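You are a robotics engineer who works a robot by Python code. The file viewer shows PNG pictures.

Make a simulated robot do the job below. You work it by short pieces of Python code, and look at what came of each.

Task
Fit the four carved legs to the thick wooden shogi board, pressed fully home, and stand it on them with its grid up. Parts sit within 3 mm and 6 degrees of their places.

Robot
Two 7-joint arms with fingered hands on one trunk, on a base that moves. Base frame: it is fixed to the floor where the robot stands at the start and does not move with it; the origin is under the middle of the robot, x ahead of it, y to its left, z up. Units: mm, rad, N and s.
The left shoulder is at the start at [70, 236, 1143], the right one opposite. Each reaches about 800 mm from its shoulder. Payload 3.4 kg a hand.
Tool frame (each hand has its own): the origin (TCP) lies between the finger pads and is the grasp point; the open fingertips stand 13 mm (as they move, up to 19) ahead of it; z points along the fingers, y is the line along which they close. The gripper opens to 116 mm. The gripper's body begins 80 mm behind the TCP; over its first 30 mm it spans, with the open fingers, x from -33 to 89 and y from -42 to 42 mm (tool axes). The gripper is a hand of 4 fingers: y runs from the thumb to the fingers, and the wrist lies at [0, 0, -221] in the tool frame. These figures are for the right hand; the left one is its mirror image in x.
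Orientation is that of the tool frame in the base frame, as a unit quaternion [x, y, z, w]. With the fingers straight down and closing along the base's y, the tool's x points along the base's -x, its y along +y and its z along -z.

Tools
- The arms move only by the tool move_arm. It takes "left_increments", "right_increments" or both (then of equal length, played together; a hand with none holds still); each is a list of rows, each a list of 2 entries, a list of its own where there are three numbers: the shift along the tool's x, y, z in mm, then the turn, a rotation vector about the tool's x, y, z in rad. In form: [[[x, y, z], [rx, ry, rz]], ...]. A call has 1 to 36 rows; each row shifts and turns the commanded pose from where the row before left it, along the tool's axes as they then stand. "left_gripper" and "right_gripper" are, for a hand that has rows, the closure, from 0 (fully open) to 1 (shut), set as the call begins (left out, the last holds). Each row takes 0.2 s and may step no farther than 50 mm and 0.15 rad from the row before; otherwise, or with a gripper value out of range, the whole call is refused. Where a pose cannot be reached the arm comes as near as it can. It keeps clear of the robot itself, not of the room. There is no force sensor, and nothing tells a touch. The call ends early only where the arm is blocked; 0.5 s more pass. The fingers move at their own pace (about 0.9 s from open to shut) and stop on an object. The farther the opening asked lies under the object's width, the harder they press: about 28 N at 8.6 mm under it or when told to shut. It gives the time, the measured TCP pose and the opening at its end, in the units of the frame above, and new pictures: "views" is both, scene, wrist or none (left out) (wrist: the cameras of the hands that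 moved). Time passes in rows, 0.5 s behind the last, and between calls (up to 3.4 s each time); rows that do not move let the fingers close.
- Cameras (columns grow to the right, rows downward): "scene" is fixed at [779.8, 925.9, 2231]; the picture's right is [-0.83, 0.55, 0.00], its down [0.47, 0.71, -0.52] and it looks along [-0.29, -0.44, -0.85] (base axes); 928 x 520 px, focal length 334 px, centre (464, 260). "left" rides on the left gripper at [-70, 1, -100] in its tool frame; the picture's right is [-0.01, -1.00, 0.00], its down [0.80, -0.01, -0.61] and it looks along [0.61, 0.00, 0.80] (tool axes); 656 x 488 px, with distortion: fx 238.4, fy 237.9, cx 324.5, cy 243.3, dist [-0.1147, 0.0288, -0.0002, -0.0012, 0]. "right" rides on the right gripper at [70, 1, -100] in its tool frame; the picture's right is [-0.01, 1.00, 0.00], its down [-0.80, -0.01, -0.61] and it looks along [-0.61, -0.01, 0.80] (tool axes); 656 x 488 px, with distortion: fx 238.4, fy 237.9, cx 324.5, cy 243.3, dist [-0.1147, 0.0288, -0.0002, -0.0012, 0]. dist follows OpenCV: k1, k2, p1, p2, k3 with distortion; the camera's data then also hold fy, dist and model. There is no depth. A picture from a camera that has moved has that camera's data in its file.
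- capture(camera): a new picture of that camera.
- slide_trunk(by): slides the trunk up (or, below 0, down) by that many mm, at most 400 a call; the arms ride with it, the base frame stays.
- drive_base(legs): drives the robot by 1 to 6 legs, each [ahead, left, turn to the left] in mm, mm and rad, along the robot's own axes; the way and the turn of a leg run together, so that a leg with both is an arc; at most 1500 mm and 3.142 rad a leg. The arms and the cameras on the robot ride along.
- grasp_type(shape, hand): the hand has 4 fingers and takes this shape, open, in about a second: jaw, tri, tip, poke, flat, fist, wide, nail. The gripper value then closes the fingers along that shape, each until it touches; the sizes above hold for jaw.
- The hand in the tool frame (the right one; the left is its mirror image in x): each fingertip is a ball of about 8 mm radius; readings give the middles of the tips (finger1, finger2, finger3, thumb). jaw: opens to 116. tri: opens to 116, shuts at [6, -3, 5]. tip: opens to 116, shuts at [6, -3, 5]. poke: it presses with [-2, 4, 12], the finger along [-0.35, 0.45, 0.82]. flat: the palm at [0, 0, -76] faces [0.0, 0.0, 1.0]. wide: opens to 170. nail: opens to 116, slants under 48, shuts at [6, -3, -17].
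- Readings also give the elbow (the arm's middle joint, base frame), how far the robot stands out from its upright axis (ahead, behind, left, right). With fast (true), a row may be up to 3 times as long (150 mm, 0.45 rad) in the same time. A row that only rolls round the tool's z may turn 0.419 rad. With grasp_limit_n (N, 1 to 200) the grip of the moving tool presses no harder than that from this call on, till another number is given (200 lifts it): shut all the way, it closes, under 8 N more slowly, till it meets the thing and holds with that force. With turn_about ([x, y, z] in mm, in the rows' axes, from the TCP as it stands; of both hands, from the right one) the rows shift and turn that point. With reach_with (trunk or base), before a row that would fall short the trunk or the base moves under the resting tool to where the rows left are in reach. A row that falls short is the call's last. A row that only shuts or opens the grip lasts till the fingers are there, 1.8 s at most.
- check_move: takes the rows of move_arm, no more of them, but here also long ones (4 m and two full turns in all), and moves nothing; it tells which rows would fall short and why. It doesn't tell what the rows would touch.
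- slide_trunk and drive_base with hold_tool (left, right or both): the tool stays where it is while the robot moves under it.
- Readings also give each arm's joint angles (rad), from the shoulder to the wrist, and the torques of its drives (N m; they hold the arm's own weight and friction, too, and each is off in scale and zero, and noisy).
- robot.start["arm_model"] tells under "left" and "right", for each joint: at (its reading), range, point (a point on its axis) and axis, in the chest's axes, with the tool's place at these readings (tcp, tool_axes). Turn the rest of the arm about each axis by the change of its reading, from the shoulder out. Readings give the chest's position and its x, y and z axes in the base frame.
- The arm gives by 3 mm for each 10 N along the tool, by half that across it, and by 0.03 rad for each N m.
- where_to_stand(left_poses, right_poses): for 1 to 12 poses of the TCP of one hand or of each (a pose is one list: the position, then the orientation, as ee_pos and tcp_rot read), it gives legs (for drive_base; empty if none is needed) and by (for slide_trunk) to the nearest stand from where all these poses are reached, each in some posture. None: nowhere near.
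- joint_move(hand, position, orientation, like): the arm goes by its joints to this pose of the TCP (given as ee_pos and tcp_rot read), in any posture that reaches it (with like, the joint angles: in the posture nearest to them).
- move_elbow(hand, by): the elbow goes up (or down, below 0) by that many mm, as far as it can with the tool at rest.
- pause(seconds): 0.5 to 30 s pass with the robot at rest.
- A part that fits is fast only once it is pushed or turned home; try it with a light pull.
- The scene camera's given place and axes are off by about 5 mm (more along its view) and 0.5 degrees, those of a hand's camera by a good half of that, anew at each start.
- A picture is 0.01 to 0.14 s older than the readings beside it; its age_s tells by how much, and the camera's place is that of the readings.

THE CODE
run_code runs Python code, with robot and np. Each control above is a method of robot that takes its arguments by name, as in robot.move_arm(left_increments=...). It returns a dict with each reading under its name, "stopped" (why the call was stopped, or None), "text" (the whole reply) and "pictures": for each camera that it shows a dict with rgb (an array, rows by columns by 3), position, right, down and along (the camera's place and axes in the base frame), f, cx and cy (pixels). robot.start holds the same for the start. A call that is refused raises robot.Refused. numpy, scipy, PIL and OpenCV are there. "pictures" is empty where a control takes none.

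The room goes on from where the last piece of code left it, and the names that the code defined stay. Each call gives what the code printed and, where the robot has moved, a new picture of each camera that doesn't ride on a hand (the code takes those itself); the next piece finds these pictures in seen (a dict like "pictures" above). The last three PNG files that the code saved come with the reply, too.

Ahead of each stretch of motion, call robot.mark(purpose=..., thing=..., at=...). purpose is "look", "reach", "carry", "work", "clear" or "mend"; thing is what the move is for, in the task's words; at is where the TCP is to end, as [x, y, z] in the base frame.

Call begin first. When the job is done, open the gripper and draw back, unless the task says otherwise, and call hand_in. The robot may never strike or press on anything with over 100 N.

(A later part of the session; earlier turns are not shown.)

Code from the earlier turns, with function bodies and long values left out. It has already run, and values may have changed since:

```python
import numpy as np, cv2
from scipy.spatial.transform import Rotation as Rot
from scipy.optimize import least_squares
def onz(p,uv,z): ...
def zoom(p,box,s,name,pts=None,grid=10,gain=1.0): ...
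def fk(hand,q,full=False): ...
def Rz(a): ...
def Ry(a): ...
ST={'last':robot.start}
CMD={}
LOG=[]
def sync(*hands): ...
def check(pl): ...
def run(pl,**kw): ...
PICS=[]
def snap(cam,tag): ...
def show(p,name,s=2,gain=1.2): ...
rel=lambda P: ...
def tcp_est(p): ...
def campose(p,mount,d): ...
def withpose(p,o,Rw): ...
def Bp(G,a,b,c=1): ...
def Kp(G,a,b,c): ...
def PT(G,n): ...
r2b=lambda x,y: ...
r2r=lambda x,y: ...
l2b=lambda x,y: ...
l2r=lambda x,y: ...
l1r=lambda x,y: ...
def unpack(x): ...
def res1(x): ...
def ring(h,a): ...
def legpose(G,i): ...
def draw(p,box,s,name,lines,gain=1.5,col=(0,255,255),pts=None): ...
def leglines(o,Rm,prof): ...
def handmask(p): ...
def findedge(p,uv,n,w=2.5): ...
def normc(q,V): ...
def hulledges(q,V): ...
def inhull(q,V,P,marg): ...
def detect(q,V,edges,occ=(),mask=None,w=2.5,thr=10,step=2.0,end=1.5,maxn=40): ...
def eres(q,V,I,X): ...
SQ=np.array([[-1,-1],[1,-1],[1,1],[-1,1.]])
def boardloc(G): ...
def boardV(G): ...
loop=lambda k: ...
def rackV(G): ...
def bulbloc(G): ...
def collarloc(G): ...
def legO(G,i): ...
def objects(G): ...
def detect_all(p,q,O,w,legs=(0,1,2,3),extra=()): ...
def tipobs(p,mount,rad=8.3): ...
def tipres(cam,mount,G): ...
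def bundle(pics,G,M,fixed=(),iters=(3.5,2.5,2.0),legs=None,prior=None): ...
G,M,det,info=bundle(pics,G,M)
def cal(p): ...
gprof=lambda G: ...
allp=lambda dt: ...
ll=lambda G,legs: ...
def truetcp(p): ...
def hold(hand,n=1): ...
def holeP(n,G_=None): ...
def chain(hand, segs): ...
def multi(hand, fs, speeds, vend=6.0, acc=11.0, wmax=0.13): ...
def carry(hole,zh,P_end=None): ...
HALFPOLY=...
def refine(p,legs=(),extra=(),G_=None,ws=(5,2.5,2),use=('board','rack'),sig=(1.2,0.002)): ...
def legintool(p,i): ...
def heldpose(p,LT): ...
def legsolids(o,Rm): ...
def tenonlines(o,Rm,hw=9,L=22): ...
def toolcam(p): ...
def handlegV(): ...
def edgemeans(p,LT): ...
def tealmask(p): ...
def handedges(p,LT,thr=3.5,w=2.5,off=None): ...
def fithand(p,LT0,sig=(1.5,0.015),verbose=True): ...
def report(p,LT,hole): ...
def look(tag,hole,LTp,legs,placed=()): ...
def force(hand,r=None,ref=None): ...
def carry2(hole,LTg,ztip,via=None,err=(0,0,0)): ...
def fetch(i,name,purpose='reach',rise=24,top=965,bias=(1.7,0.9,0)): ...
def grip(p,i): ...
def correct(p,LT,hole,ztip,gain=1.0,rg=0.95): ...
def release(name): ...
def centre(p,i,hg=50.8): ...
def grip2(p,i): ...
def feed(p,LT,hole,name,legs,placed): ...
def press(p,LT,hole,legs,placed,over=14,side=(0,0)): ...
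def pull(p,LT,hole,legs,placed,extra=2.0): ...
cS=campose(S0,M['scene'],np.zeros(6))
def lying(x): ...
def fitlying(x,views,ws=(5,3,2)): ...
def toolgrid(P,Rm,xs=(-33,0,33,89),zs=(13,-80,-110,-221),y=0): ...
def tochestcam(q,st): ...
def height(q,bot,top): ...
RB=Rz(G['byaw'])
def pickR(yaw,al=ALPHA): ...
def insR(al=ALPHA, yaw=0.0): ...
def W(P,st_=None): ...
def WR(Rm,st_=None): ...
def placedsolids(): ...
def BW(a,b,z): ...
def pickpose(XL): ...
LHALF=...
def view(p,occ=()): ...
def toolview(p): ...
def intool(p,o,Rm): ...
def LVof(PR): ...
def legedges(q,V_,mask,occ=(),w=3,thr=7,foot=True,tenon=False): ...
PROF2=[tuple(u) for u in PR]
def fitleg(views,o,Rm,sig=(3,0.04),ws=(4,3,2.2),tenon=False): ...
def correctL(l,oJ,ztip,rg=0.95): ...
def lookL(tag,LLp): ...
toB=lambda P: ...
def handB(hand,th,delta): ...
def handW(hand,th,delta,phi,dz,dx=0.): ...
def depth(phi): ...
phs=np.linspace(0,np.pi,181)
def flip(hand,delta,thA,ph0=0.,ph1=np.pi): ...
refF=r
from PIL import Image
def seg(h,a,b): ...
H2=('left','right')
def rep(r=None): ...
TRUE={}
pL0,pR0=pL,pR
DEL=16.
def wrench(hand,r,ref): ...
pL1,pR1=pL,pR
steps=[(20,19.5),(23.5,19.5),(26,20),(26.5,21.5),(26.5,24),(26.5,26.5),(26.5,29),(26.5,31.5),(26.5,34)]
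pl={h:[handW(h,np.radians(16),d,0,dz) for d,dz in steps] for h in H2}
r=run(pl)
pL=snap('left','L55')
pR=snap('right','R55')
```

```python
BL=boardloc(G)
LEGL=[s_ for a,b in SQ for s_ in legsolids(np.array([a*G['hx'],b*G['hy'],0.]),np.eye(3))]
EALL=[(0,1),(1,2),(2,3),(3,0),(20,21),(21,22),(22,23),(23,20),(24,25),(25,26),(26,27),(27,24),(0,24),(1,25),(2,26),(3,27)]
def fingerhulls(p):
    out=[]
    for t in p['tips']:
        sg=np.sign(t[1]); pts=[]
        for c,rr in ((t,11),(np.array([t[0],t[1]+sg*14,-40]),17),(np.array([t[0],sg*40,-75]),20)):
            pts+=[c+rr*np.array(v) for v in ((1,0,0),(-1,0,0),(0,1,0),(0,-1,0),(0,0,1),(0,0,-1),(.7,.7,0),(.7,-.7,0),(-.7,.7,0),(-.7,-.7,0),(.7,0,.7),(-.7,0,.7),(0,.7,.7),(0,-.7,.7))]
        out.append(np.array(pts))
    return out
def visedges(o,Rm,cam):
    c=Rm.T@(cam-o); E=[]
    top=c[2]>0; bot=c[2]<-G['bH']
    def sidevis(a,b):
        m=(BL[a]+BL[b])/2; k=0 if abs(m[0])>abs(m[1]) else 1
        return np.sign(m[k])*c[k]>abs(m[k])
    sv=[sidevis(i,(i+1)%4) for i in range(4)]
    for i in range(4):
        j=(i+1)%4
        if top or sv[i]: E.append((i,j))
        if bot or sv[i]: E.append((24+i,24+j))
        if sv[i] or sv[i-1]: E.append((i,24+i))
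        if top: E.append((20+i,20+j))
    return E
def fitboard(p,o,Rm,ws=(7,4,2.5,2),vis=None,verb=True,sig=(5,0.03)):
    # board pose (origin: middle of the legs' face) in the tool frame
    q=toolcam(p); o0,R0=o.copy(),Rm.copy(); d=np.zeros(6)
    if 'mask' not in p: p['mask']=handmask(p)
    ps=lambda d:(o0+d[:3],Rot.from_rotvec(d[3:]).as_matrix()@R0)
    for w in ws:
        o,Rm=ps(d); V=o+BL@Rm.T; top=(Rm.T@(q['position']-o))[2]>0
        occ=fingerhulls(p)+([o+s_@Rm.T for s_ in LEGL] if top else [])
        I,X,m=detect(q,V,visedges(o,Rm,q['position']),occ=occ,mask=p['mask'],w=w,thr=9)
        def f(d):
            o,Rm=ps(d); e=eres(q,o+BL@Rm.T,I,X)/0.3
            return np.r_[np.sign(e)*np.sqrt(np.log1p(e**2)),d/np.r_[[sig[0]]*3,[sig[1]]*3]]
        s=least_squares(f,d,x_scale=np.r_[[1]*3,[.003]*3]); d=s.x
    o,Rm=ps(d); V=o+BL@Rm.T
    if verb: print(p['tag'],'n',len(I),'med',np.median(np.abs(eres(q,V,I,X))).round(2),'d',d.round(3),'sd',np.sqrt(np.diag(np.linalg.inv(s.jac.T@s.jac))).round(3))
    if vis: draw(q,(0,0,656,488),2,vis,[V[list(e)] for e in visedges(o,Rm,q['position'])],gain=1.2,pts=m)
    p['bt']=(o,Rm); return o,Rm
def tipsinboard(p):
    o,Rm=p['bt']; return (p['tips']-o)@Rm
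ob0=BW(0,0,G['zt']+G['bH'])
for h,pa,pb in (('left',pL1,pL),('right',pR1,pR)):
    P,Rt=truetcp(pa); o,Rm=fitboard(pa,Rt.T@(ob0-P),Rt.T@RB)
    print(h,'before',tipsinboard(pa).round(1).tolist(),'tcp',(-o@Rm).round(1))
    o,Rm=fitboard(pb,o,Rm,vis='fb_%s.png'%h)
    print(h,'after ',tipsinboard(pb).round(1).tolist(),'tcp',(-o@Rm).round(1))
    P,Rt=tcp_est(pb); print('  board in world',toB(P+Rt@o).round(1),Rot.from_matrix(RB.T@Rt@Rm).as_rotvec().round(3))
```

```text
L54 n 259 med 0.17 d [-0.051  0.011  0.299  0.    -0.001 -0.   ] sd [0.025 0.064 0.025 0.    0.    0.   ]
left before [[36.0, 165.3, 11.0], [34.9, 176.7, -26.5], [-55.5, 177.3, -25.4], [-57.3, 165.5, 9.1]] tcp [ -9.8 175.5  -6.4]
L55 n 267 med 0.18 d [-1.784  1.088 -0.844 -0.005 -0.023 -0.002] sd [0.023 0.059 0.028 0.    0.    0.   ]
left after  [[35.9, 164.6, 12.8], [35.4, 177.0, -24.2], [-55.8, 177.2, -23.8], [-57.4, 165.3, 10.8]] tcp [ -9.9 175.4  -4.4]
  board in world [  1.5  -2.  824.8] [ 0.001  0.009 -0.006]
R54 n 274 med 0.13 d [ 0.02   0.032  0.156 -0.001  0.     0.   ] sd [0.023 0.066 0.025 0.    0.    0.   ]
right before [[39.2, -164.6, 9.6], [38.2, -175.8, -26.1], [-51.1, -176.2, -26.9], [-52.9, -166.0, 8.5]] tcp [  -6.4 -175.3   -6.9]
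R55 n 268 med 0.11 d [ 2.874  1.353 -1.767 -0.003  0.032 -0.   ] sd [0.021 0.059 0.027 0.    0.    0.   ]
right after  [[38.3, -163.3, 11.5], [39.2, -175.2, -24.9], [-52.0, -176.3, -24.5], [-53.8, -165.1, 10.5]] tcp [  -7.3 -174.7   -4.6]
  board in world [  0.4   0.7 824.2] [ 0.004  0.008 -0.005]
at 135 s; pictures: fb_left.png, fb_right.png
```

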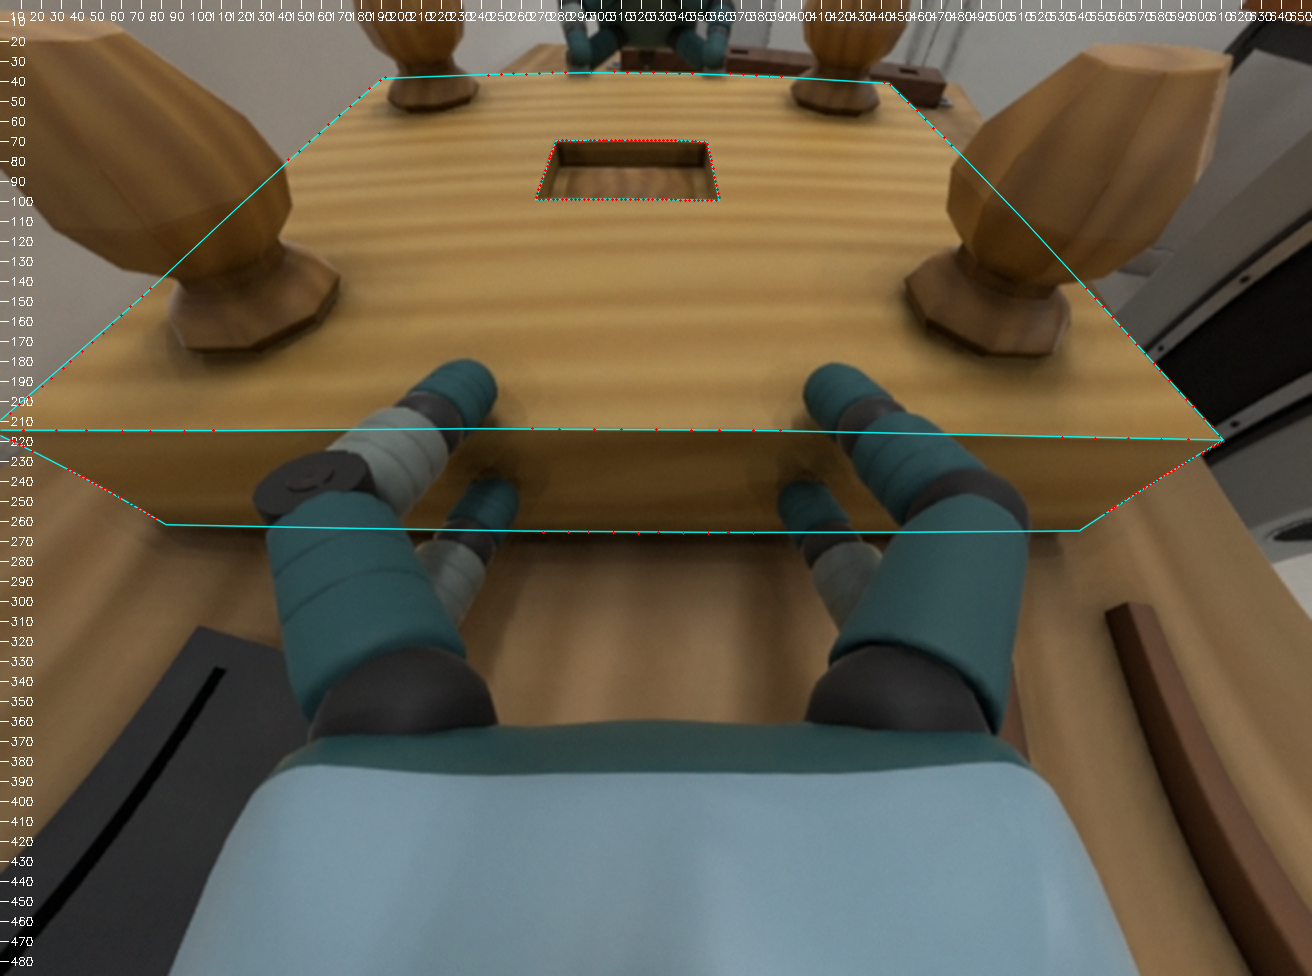

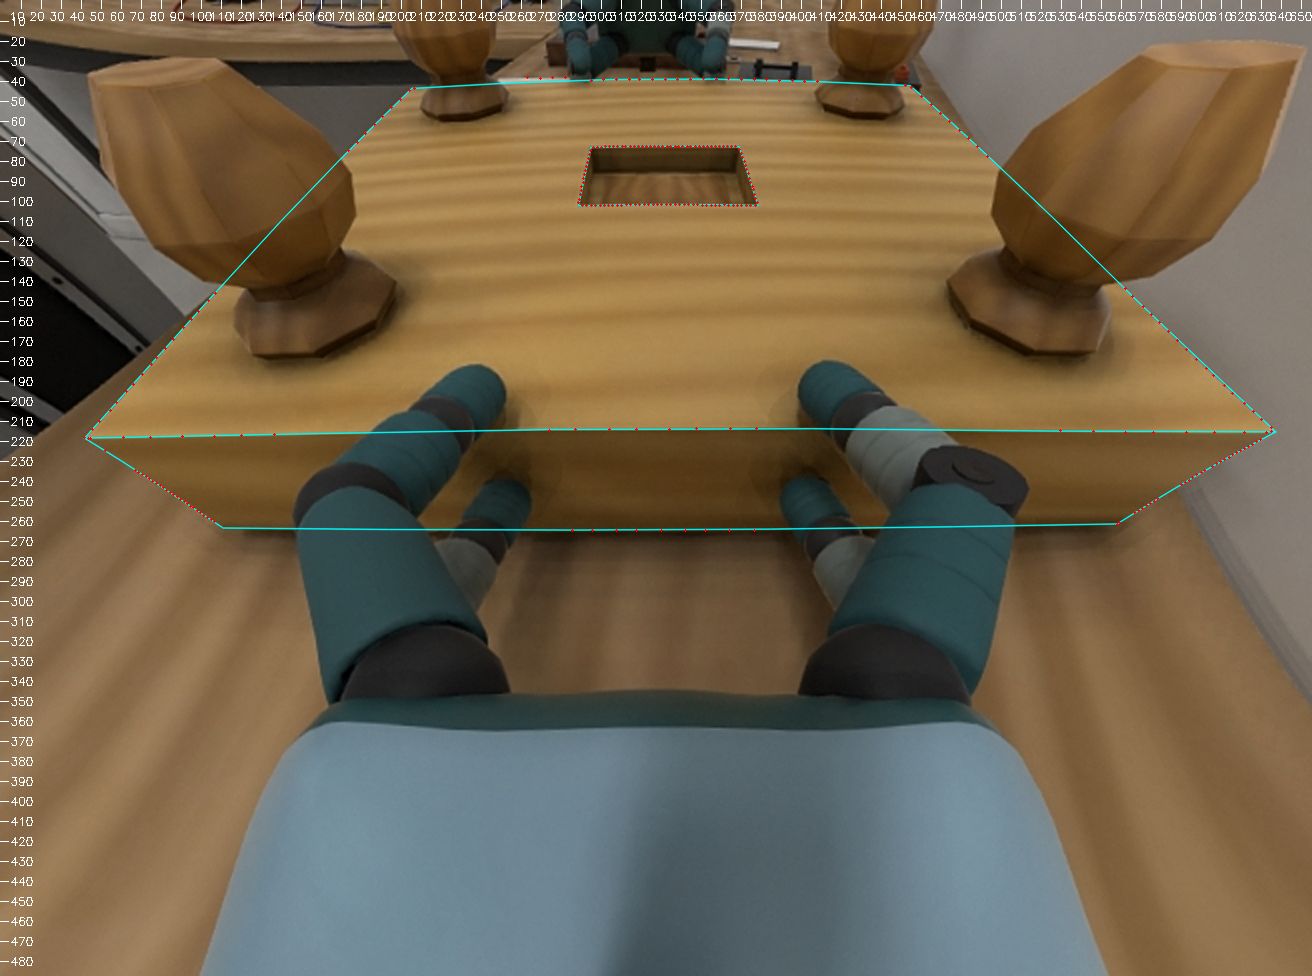

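```python
def relook(tag,prev,vis=False,ws=(7,4,2.5,2)):
    out={}
    for h in H2:
        p=snap(h,h[0].upper()+tag); p['poly']=LHALF if h=='left' else HALFPOLY
        o,Rm=fitboard(p,*prev[h]['bt'],verb=False,vis=('fb_%s.png'%h if vis else None),ws=ws); out[h]=p
        P,Rt=tcp_est(p)
        print(h,'tcp in board',(-o@Rm).round(2),'tips',tipsinboard(p).round(1).tolist(),'| world',toB(P+Rt@o).round(1),Rot.from_matrix(RB.T@Rt@Rm).as_rotvec().round(3))
    return out
PB={'left':pL,'right':pR}
PB=relook('56',PB)
r=robot.pause(seconds=2.0); ST['last']=r; LOG.append(r); print(r['t']); rep()
PB=relook('57',PB)
```

```text
left tcp in board [ -9.91 175.38  -4.42] tips [[35.9, 164.6, 12.8], [35.4, 176.9, -24.2], [-55.8, 177.1, -23.8], [-57.4, 165.3, 10.8]] | world [  1.5  -2.  824.8] [ 0.002  0.009 -0.006]
right tcp in board [  -7.31 -174.71   -4.61] tips [[38.3, -163.3, 11.4], [39.2, -175.2, -24.9], [-52.0, -176.3, -24.6], [-53.8, -165.0, 10.5]] | world [  0.4   0.7 824.2] [ 0.004  0.008 -0.005]
137.1
left F [ -1.6 -40.6  19.2] err [ 1.7 14.3 -6.3] rot [ 0.049  0.009 -0.005] [[-19.7, 45.8, 4.8], [19.3, 45.3, 4.9], [18.9, -45.9, 4.5], [-17.7, -47.5, 4.6]] 77.0 [10.7, -8.28, 5.32, 20.44, 6.66, -1.49, 0.05]
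right F [-3.1 37.9 21.1] err [  2.5 -16.5  -5.2] rot [-0.049  0.004 -0.005] [[18.7, 45.7, 5.5], [-19.5, 46.4, 6.1], [-18.5, -46.0, 5.2], [17.6, -46.4, 4.3]] 76.5 [11.06, -12.01, 9.42, 19.79, 6.28, -3.05, -0.2]
left tcp in board [ -9.64 175.12  -4.46] tips [[36.1, 164.3, 12.7], [35.7, 176.8, -24.2], [-55.5, 176.8, -23.9], [-57.1, 165.0, 10.7]] | world [  0.9  -1.9 824.8] [ 0.     0.009 -0.007]
right tcp in board [  -6.46 -174.59   -4.64] tips [[39.2, -163.3, 11.5], [40.0, -175.1, -24.9], [-52.4, -175.7, -24.0], [-52.9, -164.9, 10.4]] | world [  0.8   0.6 825. ] [ 0.     0.008 -0.007]
at 137 s; pictures: scene
```

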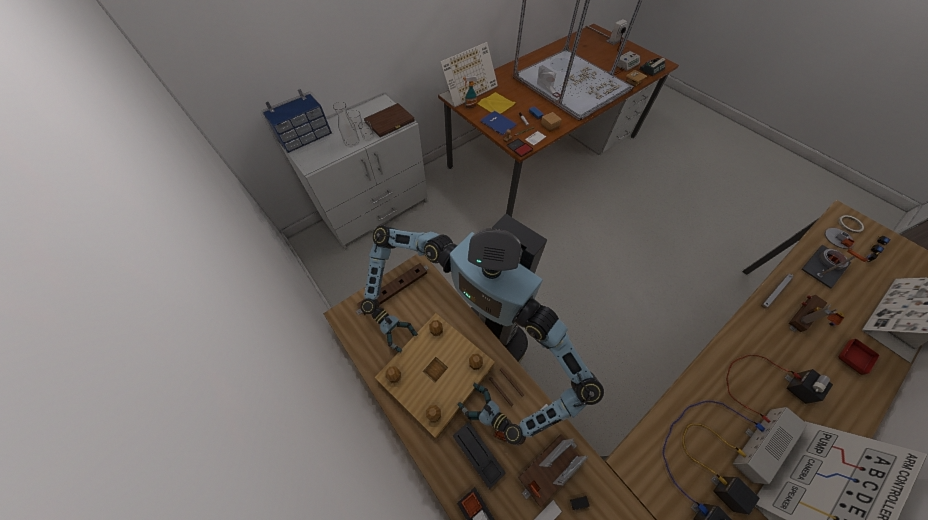

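```python
pl={h:[handW(h,np.radians(16),d,0,34) for d in (24.5,23,21.8,21.8)] for h in H2}
robot.mark(purpose='mend',thing='shogi board (try the reserve of the hold)',at=[float(v) for v in pl['right'][-1][0]])
r=run(pl); rep()
PB=relook('58',PB)
```

```text
t 138.5 stopped None
 left pos [639.  757.2 820.2] err [-2.4 10.3 -7. ] rot err [ 0.039  0.022 -0.006] w 77.2 q [ 0.12  1.14 -0.62  1.74  2.42 -1.07 -0.24]
 right pos [739.6 422.9 821. ] err [  6.3 -11.3  -4.9] rot err [-0.041 -0.005 -0.002] w 77.0 q [ 0.48  1.27 -1.1   1.74  2.67 -0.98 -0.41]
left F [  0.6 -31.8  17.9] err [ 0.6 10.5 -7. ] rot [ 0.044  0.01  -0.006] [[-19.7, 45.8, 4.8], [19.3, 45.3, 4.9], [18.9, -45.9, 4.5], [-17.7, -47.5, 4.6]] 77.2 [11.5, -5.19, 6.2, 16.72, 5.9, -1.41, 0.12]
right F [-0.3 29.9 19.8] err [  2.8 -12.6  -4.9] rot [-0.04   0.007 -0.002] [[18.7, 45.7, 5.5], [-19.5, 46.4, 6.1], [-18.5, -46.0, 5.2], [17.6, -46.4, 4.3]] 77.0 [12.38, -8.7, 9.48, 15.94, 5.52, -2.73, -0.16]
left tcp in board [ -9.65 175.34  -4.45] tips [[36.1, 164.3, 12.7], [35.6, 176.6, -24.3], [-55.6, 177.3, -23.8], [-57.2, 165.6, 10.9]] | world [  0.5  -0.2 824.4] [-0.001  0.009 -0.002]
right tcp in board [  -7.04 -175.1    -4.46] tips [[38.7, -164.1, 11.7], [39.4, -175.5, -24.8], [-53.0, -175.9, -23.7], [-53.4, -165.4, 10.8]] | world [ -0.2   1.4 824.7] [-0.002  0.008 -0.001]
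at 139 s; pictures: scene
```

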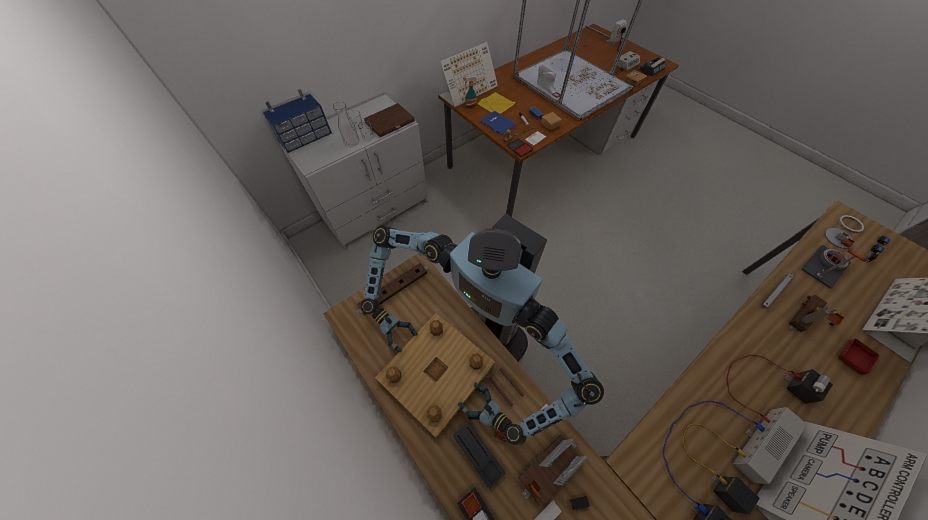

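```python
THA=np.radians(16); THB=np.radians(-22); XC=-8.5; ZC=-24.3
def axesB(h,th):
    s=1 if h=='left' else -1
    z=np.array([0,-s*np.cos(th),-np.sin(th)]); c=np.array([0,-s*np.sin(th),np.cos(th)]); x=-s*c
    return s,z,c,np.c_[x,np.cross(z,x),z]
C0={}
for h in H2:
    P,Rm=handW(h,THA,26.5,0,34); s,z,c,_=axesB(h,THA); C0[h]=P+RB@(-19*c+4.7*z)
rho=lambda th:8.3*np.cos(th+0.035)+4.7*np.sqrt(np.sin(th+0.035)**2+0.03**2)
def hand2(h,phi,th,dz,de=0.):
    s,z,c,Rm=axesB(h,th); Rr=RB@Ry(phi)
    loc=np.array([0,s*(rho(th)-rho(THA)-de),8.5*(th-THA)])+19*c-4.7*z
    return C0[h]+[0,0,dz]+Rr@loc,Rr@Rm
prof=np.array(PROF2)
ptsB=np.r_[BL[:4],BL[24:28],np.concatenate([np.array([a*G['hx'],b*G['hy'],0.])+ring(hh,aa) for a,b in SQ for hh,aa in PROF2 if hh>=0])]-[XC,0,ZC]
dep2=np.array([-(ptsB@Ry(p_).T)[:,2].min() for p_ in phs])
from scipy.ndimage import gaussian_filter1d
dsm=gaussian_filter1d(np.r_[2*dep2[0]-dep2[30:0:-1],dep2,2*dep2[-1]-dep2[-2:-32:-1]],5)[30:-30]
sm=lambda u:(lambda v:v*v*(3-2*v))(np.clip(u,0,1))
thof=lambda phi:THA+(THB-THA)*(0.5*phi/np.pi+0.5*sm(phi/np.pi))
def dzof(phi,clr=24.): return np.interp(phi,phs,dsm)+clr-(dep2[0]+8)
print(dep2[[0,45,90,135,180]].round(1),np.abs(dsm-dep2).max())
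def rows_phi(ph0,ph1,vmax=70,wmax=0.36,v0=14,acc=70,clr0=None,de0=0,de1=0):
    # fine path, then a time law that starts gently
    u=np.linspace(0,1,2001); ph=ph0+(ph1-ph0)*u
    dz=dzof(ph); 
    if clr0 is not None:
        k=int(0.12*2000); ph=np.r_[np.full(k,ph0)+0,ph]; dz=np.r_[dz[0]+np.linspace(clr0-24,0,k,endpoint=False),dz]
        ph=gaussian_filter1d(ph,40,mode='nearest'); ph[0]=ph0; ph[-1]=ph1; dz=np.maximum(dz,0)
    L=np.r_[0,np.cumsum(np.hypot(np.diff(dz),np.diff(ph)*vmax/wmax))]
    t=0; s_=0; S=[]
    while s_<L[-1]-1e-6:
        v=v0 if t<0.55 else min(vmax,v0+acc*(t-0.45)); v=min(v,np.sqrt(2*90*(L[-1]-s_))*0.85+4)
        s_=min(L[-1],s_+0.2*v); t+=0.2; S.append(s_)
    return [(np.interp(s_,L,ph),np.interp(s_,L,dz)) for s_ in S]
allr=[(p_,dzof(p_)) for p_ in np.linspace(0,np.pi,30)]+[(np.pi,dzof(np.pi,0)-4)]
pl={h:[hand2(h,0,THA,0)]+[hand2(h,p_,thof(p_),dz) for p_,dz in allr] for h in H2}
check(pl)
for h in H2: print(h,toB(CMD[h][0]).round(1),[toB(pl[h][i][0]).round(1) for i in (0,1,15,-2,-1)])
seq=rows_phi(0,0.65,clr0=8); print(len(seq),np.round(seq,2).tolist())
```

```text
[ 32.8 157.9 190.5 171.2  94.5] 1.496992816306232
every row is in reach
left fingertips at the last pose, as now bent (base frame): [[595.0, 743.0, 828.0], [599.0, 729.0, 863.0], [687.0, 755.0, 863.0], [684.0, 769.0, 829.0]]
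right fingertips at the last pose, as now bent (base frame): [[693.0, 412.0, 827.0], [689.0, 426.0, 862.0], [777.0, 452.0, 862.0], [781.0, 438.0, 828.0]]
left [ -9.7 163.9 827.2] [array([ -9.7, 159.2, 827.2]), array([ -9.7, 159.2, 843.2]), array([  6.4, 164.5, 983.8]), array([ -9.7, 171.5, 875.2]), array([ -9.7, 171.5, 847.2])]
right [  -9.5 -162.   825.9] [array([  -9.5, -157.3,  825.9]), array([  -9.5, -157.3,  841.9]), array([   6.6, -162.6,  982.5]), array([  -9.5, -169.6,  873.9]), array([  -9.5, -169.6,  845.9])]
18 [[0.0, 2.8], [0.0, 5.6], [0.0, 8.4], [0.0, 13.29], [0.02, 19.8], [0.06, 27.12], [0.11, 36.31], [0.16, 45.91], [0.21, 55.43], [0.27, 64.84], [0.32, 74.12], [0.38, 83.25], [0.43, 92.2], [0.49, 100.95], [0.54, 109.46], [0.6, 116.72], [0.63, 121.98], [0.65, 124.07]]
at 139 s; pictures: scene
```

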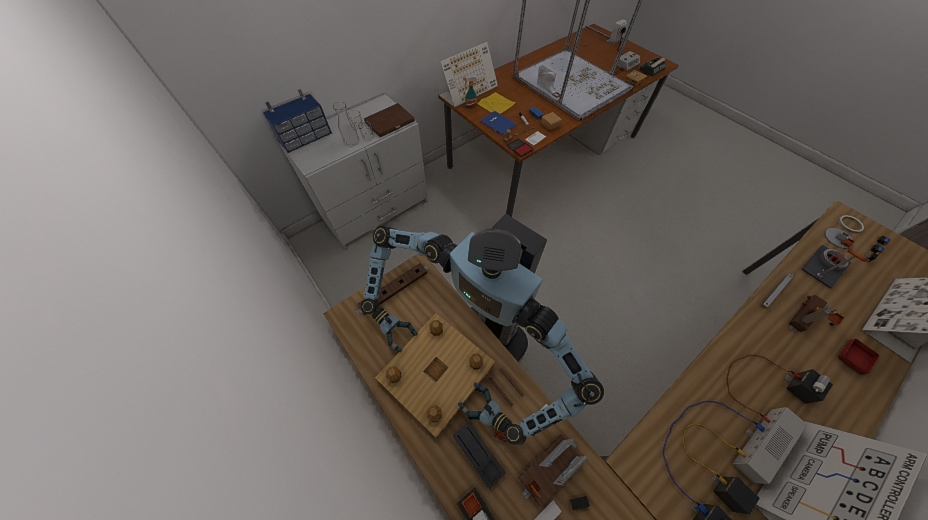

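```python
def path1(ph1):
    u=np.linspace(0,1,3001); 
    # rise first, blend into the roll
    k=400; ph=np.r_[np.zeros(k),np.linspace(0,ph1,3001-k)]; dz=np.r_[np.linspace(0,dzof(0),k,endpoint=False),dzof(ph[k:])]
    ex=lambda a:np.r_[2*a[0]-a[300:0:-1],a,2*a[-1]-a[-2:-302:-1]]
    return gaussian_filter1d(ex(ph),70)[300:-300],gaussian_filter1d(ex(dz),70)[300:-300]
def timed(ph,dz,vmax=75,wmax=0.36,v0=20,t0=0.75,acc=60):
    L=np.r_[0,np.cumsum(np.hypot(np.diff(dz),np.diff(ph)*vmax/wmax))]; t=0; s_=0; S=[]
    while s_<L[-1]-1e-6:
        v=v0 if t<t0 else min(vmax,v0+acc*(t-t0+0.15)); v=min(v,np.sqrt(2*90*(L[-1]-s_))*0.85+4)
        s_=min(L[-1],s_+0.2*v); t+=0.2; S.append(s_)
    return [(np.interp(s_,L,ph),np.interp(s_,L,dz)) for s_ in S]
seq=timed(*path1(1.5)); print(len(seq),np.round(seq,2).tolist())
des=[-3.0,-1.8,-1.6,-1.4,-1.0,-0.6]+[-0.3]*40
pl={h:[hand2(h,p_,thof(p_),dz,de) for (p_,dz),de in zip(seq,des)] for h in H2}
assert len(seq)<=36
c=check(pl)
if 'every row is in reach' in c['text']:
    robot.mark(purpose='carry',thing='shogi board (turn it over)',at=[float(v) for v in pl['right'][-1][0]])
    r=run(pl); rep()
    PB=relook('59',PB,vis=True,ws=(14,9,5,2.5,2))
```

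```text
31 [[0.0, 4.0], [0.0, 8.0], [0.0, 11.99], [0.01, 15.67], [0.03, 20.63], [0.06, 26.75], [0.1, 34.26], [0.15, 43.26], [0.2, 53.1], [0.26, 62.82], [0.31, 72.4], [0.37, 81.81], [0.42, 91.03], [0.48, 100.03], [0.54, 108.77], [0.6, 117.22], [0.66, 125.33], [0.72, 133.06], [0.79, 140.35], [0.85, 147.15], [0.91, 153.39], [0.98, 159.01], [1.05, 163.92], [1.12, 168.06], [1.19, 171.36], [1.26, 173.75], [1.33, 175.2], [1.4, 175.73], [1.45, 175.67], [1.49, 175.48], [1.5, 175.44]]
every row is in reach
left fingertips at the last pose, as now bent (base frame): [[680.0, 753.0, 940.0], [644.0, 741.0, 937.0], [638.0, 738.0, 1029.0], [673.0, 750.0, 1032.0]]
right fingertips at the last pose, as now bent (base frame): [[769.0, 449.0, 939.0], [733.0, 440.0, 937.0], [726.0, 438.0, 1028.0], [762.0, 448.0, 1031.0]]
t 143.9 stopped stopped in row 24 (right hand): the arm was blocked; the commanded pose is now the measured one
 left pos [650.2 765.5 972.6] err [ -6.5  13.3 -11.6] rot err [ 0.172 -0.45  -0.166] w 81.1 q [ 0.32  1.21 -0.58  1.79  2.74 -1.28  0.88]
 right pos [751.1 423.6 972.6] err [  2.1 -14.4 -10.3] rot err [ 0.087 -0.476  0.152] w 80.5 q [ 0.51  1.31 -0.84  1.79  2.86 -1.25  0.78]
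t: 143.9
left_ee_pos: [650.2, 765.5, 972.6]
left_tcp_rot: [0.139, 0.714, -0.643, 0.239]
left_width: 81.1
left_shape: jaw
left_fingertips: [[-19.7, 45.8, 4.8], [18.9, 44.8, 5.4], [19.2, -62.3, 4.5], [-17.7, -47.5, 4.6]]
left_joint angles: [0.318, 1.211, -0.576, 1.787, 2.735, -1.285, 0.885]
left_joint torques: [6.73, 6.19, 5.32, 2.92, 0.78, -0.26, 0.08]
left_elbow: [314.3, 990.4, 1041.7]
right_ee_pos: [751.1, 423.6, 972.6]
right_tcp_rot: [-0.651, -0.331, -0.054, 0.681]
right_width: 80.5
right_shape: jaw
right_fingertips: [[18.7, 45.7, 5.5], [-18.6, 41.6, 4.9], [-18.2, -64.1, 2.9], [17.6, -46.4, 4.3]]
right_joint angles: [0.51, 1.312, -0.84, 1.791, 2.857, -1.246, 0.778]
right_joint torques: [7.15, 6.67, 5.86, 1.15, 0.68, -0.27, 0.01]
right_elbow: [596.0, 53.6, 1069.0]
left joints allow a turn about the tool's z of: [4.363, -2.094]
right joints allow a turn about the tool's z of: [2.094, -4.363]
trunk travel left (down, up): [-646.0, 294.0]
robot x, y, heading: [328.8, 483.8, 0.29]
stands out: [488.0, 263.0, 558.0, 561.0]
chest position: [330.1, 488.6, 1139.5]
chest axes: [[0.959, 0.2835, -0.0012], [-0.2835, 0.959, -0.001], [0.0009, 0.0013, 1.0]]
stopped in row 24 (right hand): the arm was blocked; the commanded pose is now the measured one
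left F [ 1.5 -2.   1.5] err [ -2.4  14.6 -11.6] rot [ 0.039 -0.48  -0.166] [[-19.7, 45.8, 4.8], [18.9, 44.8, 5.4], [19.2, -62.3, 4.5], [-17.7, -47.5, 4.6]] 81.1 [6.73, 6.19, 5.32, 2.92, 0.78, -0.26, 0.08]
right F [-0.6 -5.4  2.1] err [ -2.1 -14.4 -10.3] rot [-0.05  -0.481  0.152] [[18.7, 45.7, 5.5], [-18.6, 41.6, 4.9], [-18.2, -64.1, 2.9], [17.6, -46.4, 4.3]] 80.5 [7.15, 6.67, 5.86, 1.15, 0.68, -0.27, 0.01]
left tcp in board [-17.12 175.49  -3.84] tips [[28.5, 167.1, 15.1], [28.3, 178.9, -21.7], [-78.6, 174.0, -25.9], [-64.6, 162.9, 9.6]] | world [ 41.    6.  987.1] [-0.215  1.047  0.036]
right tcp in board [ -13.93 -174.97   -8.26] tips [[32.6, -166.6, 7.1], [27.2, -178.0, -28.2], [-78.4, -174.2, -25.3], [-59.5, -163.2, 8.1]] | world [ 40.7  -6.9 988.1] [ 0.189  0.987 -0.043]
at 144 s; pictures: scene, fb_left.png, fb_right.png
```

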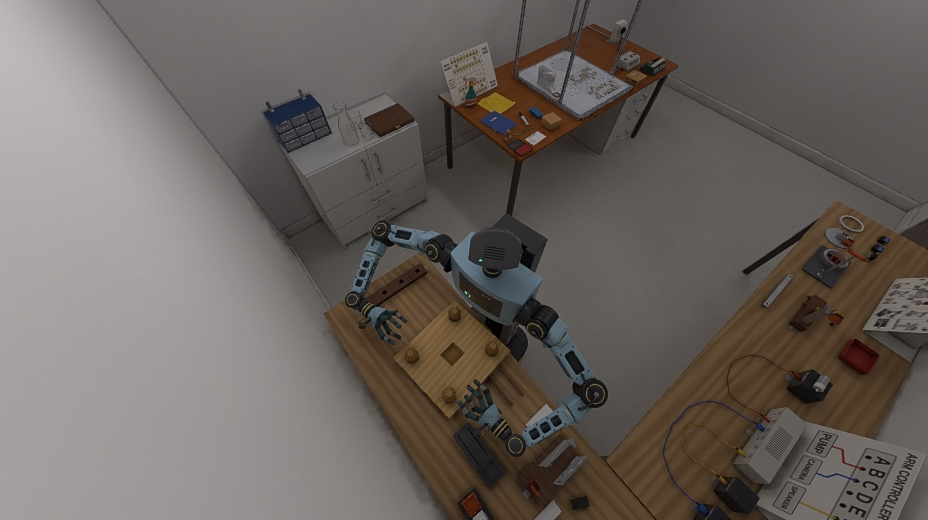

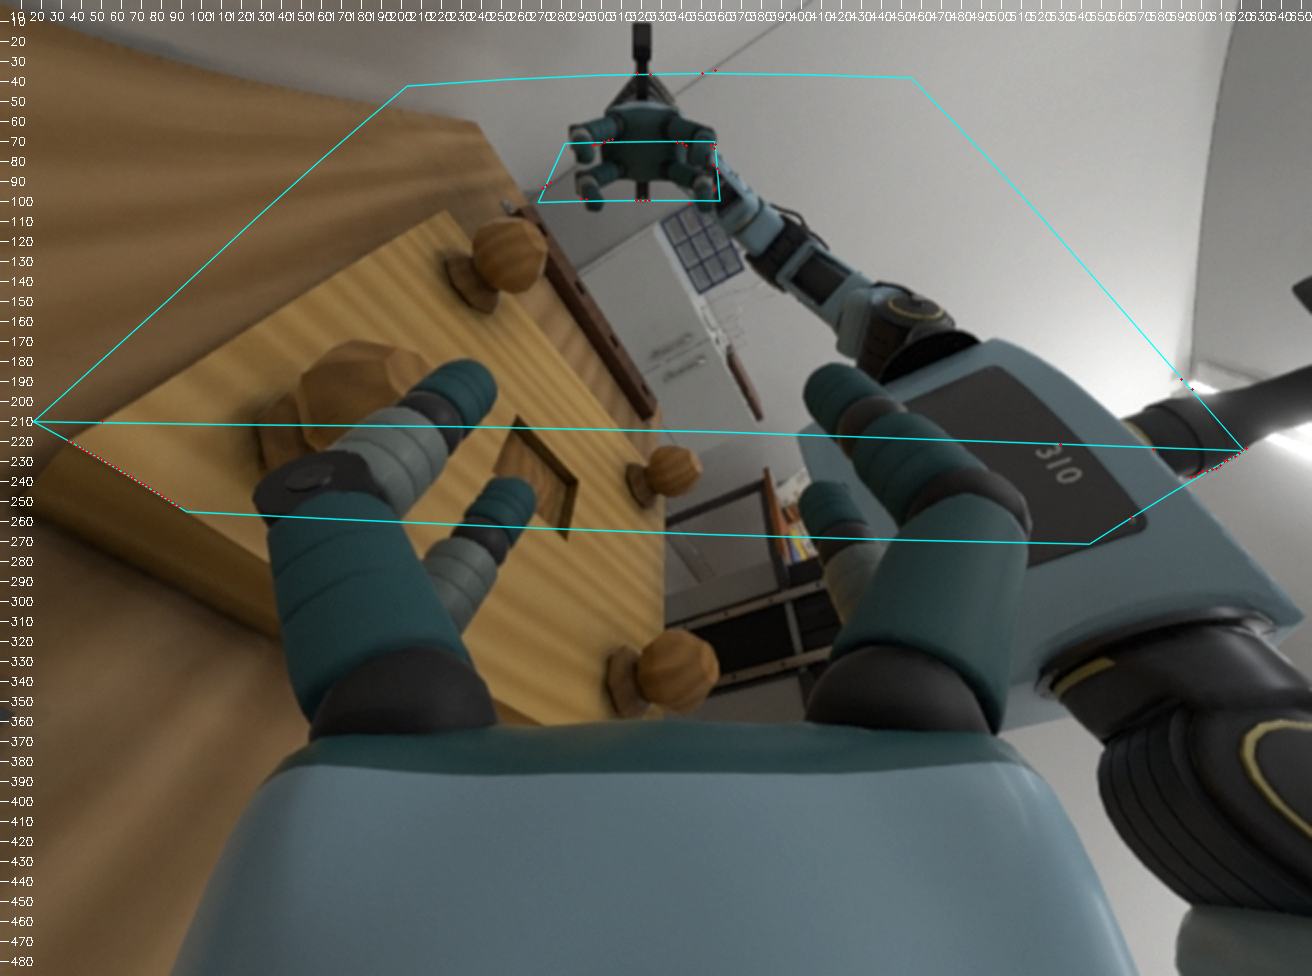

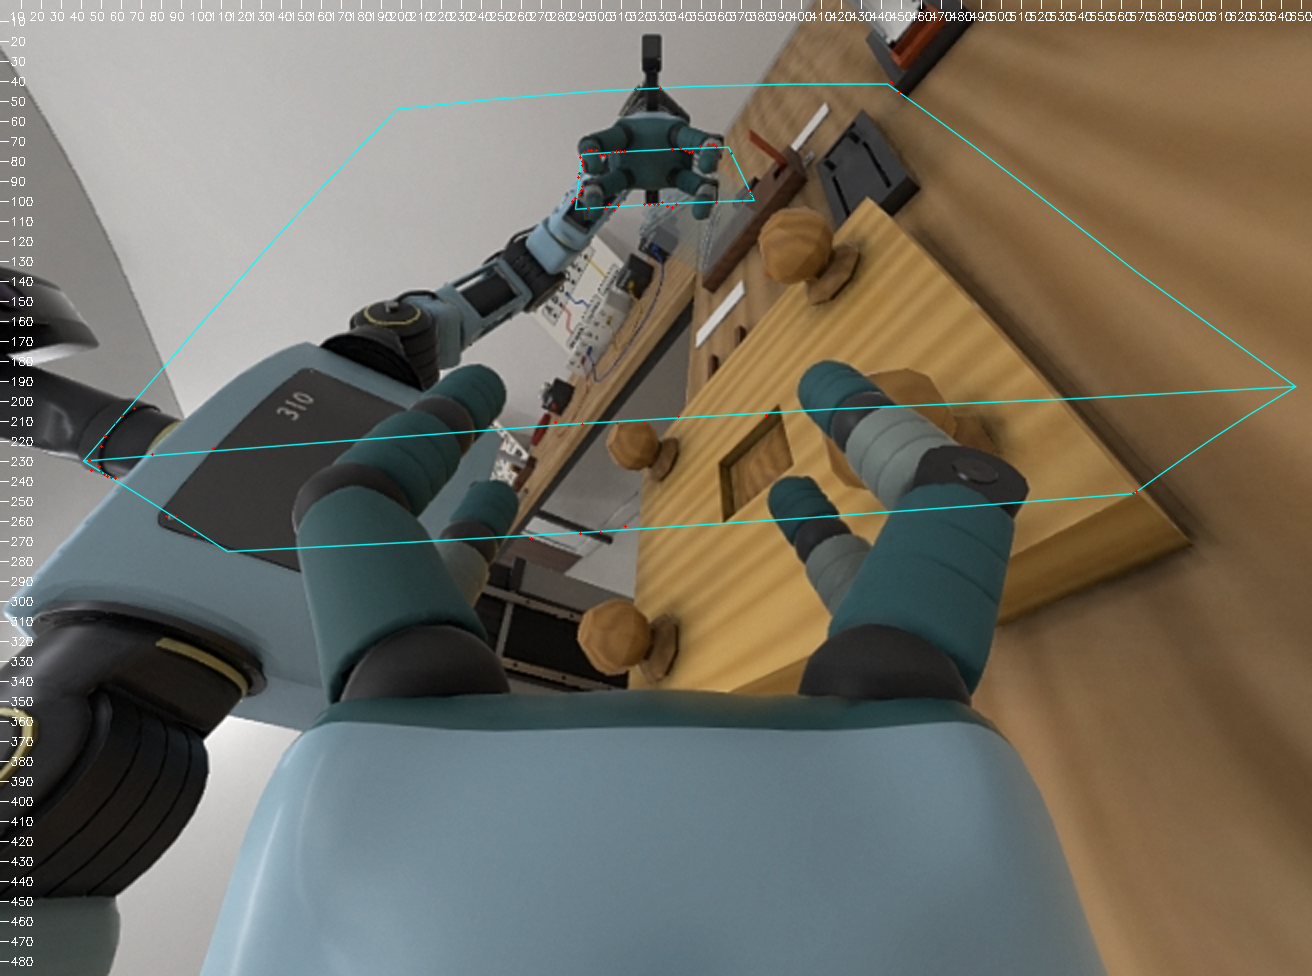

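```python
sync()
pL,pR=PB['left'],PB['right']; pS=snap('scene','S59')
Image.fromarray(pL['rgb']).resize((1312,976),Image.LANCZOS).save('l59.png')
Image.fromarray(pR['rgb']).resize((1312,976),Image.LANCZOS).save('r59.png')
S50=[p for p in PICS if p['tag']=='S50'][0]
a=zoom(S50,(320,240,600,520),3,'a.png',gain=1.4); b=zoom(pS,(320,240,600,520),3,'b.png',gain=1.4)
Image.fromarray(np.hstack([np.array(Image.open('a.png')),np.array(Image.open('b.png'))])).save('ab.png')
import os; os.remove('a.png'); os.remove('b.png')
```

```text
at 144 s; pictures: l59.png, r59.png, ab.png
```

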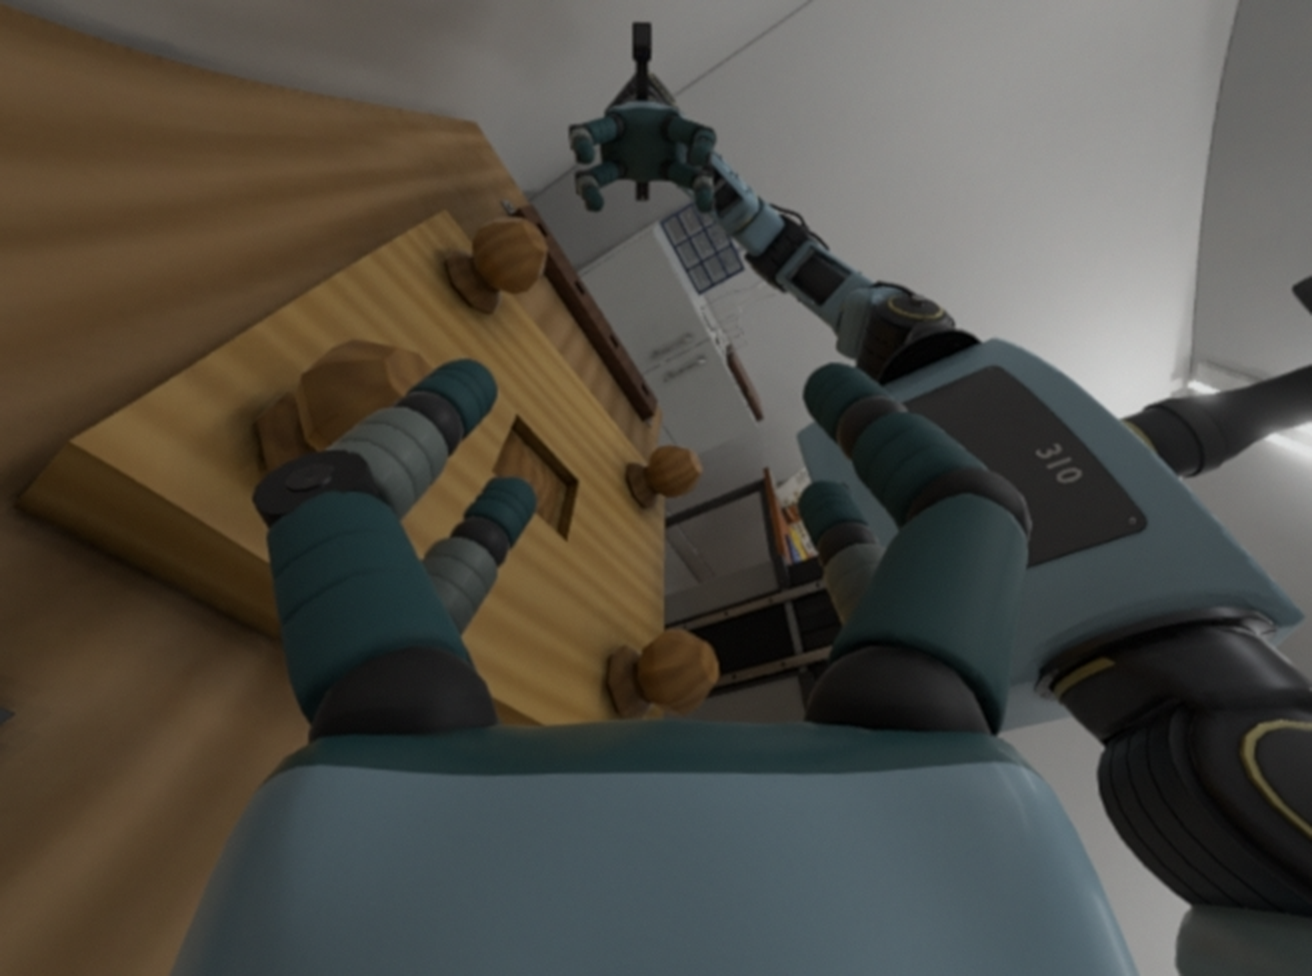

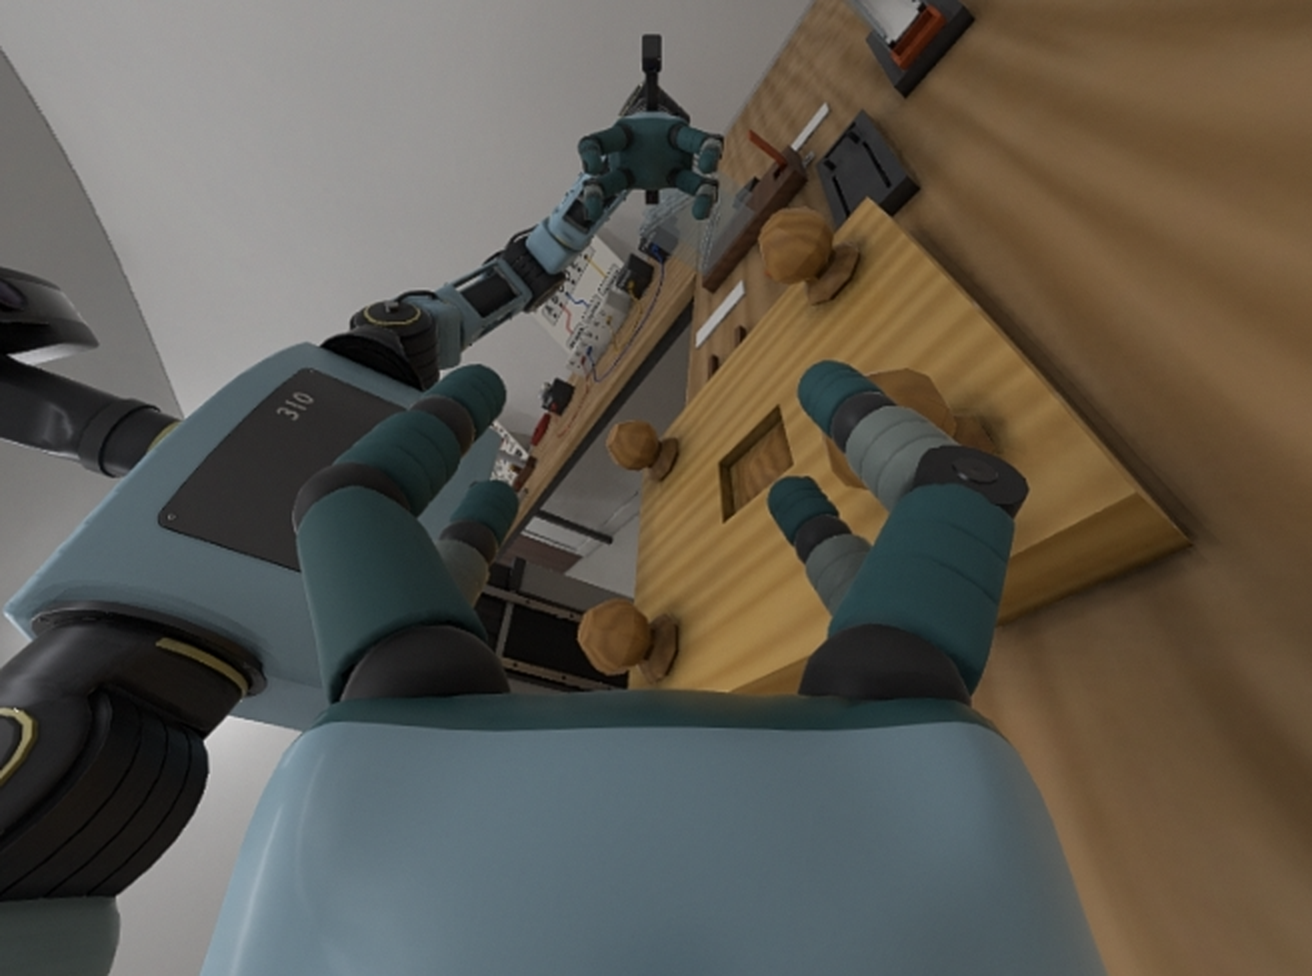

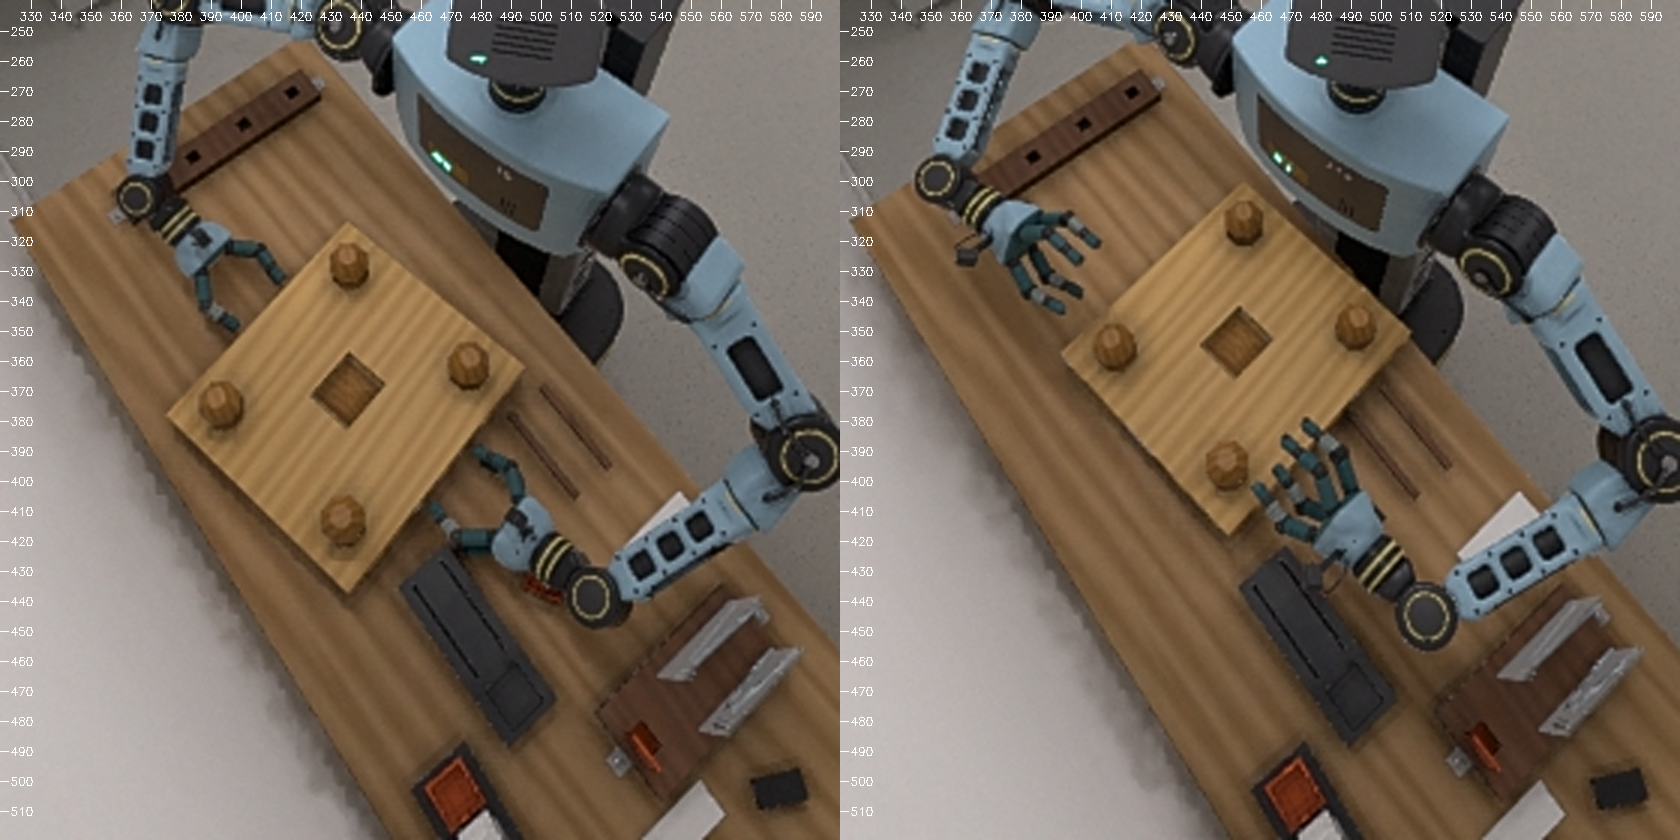

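```python
Sc=withpose(pS,*cS); Sc['src']=pS
zt=G['zt']; ztop=zt+G['bH']
cs=[onz(Sc,uv,ztop) for uv in ((320+(1062-840)/3,240+354/3),(320+(1245-840)/3,240+183/3),(320+(1411-840)/3,240+332/3),(320+(1228-840)/3,240+532/3))]
print([toB(c).round(0) for c in cs])
cen=np.mean(cs,0); d1=(cs[0]-cs[1])+(cs[3]-cs[2]); yaw=np.arctan2(d1[1],d1[0]); print(cen.round(1),yaw)
res={}
for h,p in (('left',pL),('right',pR)):
    P,Rt=tcp_est(p)
    o,Rm=fitboard(p,Rt.T@(cen-P),Rt.T@Rz(yaw),ws=(9,6,4,2.5,2),vis='fb_%s.png'%h)
    print(h,'world',(P+Rt@o).round(1),toB(P+Rt@o).round(1),Rot.from_matrix(Rt@Rm).as_rotvec().round(4))
```

```text
[array([  76., -165.,  816.]), array([-284., -139.,  816.]), array([-261.,  190.,  816.]), array([ 98., 161., 816.])]
[604.4 577.7 816.5] 0.2088101020453944
L59 n 149 med 0.09 d [-0.766 -1.525  1.975 -0.002 -0.005 -0.01 ] sd [0.068 0.128 0.159 0.001 0.    0.001]
left world [604.6 575.6 818.1] [-93.2   9.9 818.1] [-0.002  0.01   0.214]
R59 n 193 med 0.2 d [-1.876  2.918  3.075  0.017 -0.002  0.032] sd [0.099 0.211 0.24  0.001 0.001 0.001]
right world [603.2 580.3 812.8] [-93.2  14.8 812.8] [0.004 0.035 0.218]
at 144 s; pictures: fb_left.png, fb_right.png
```

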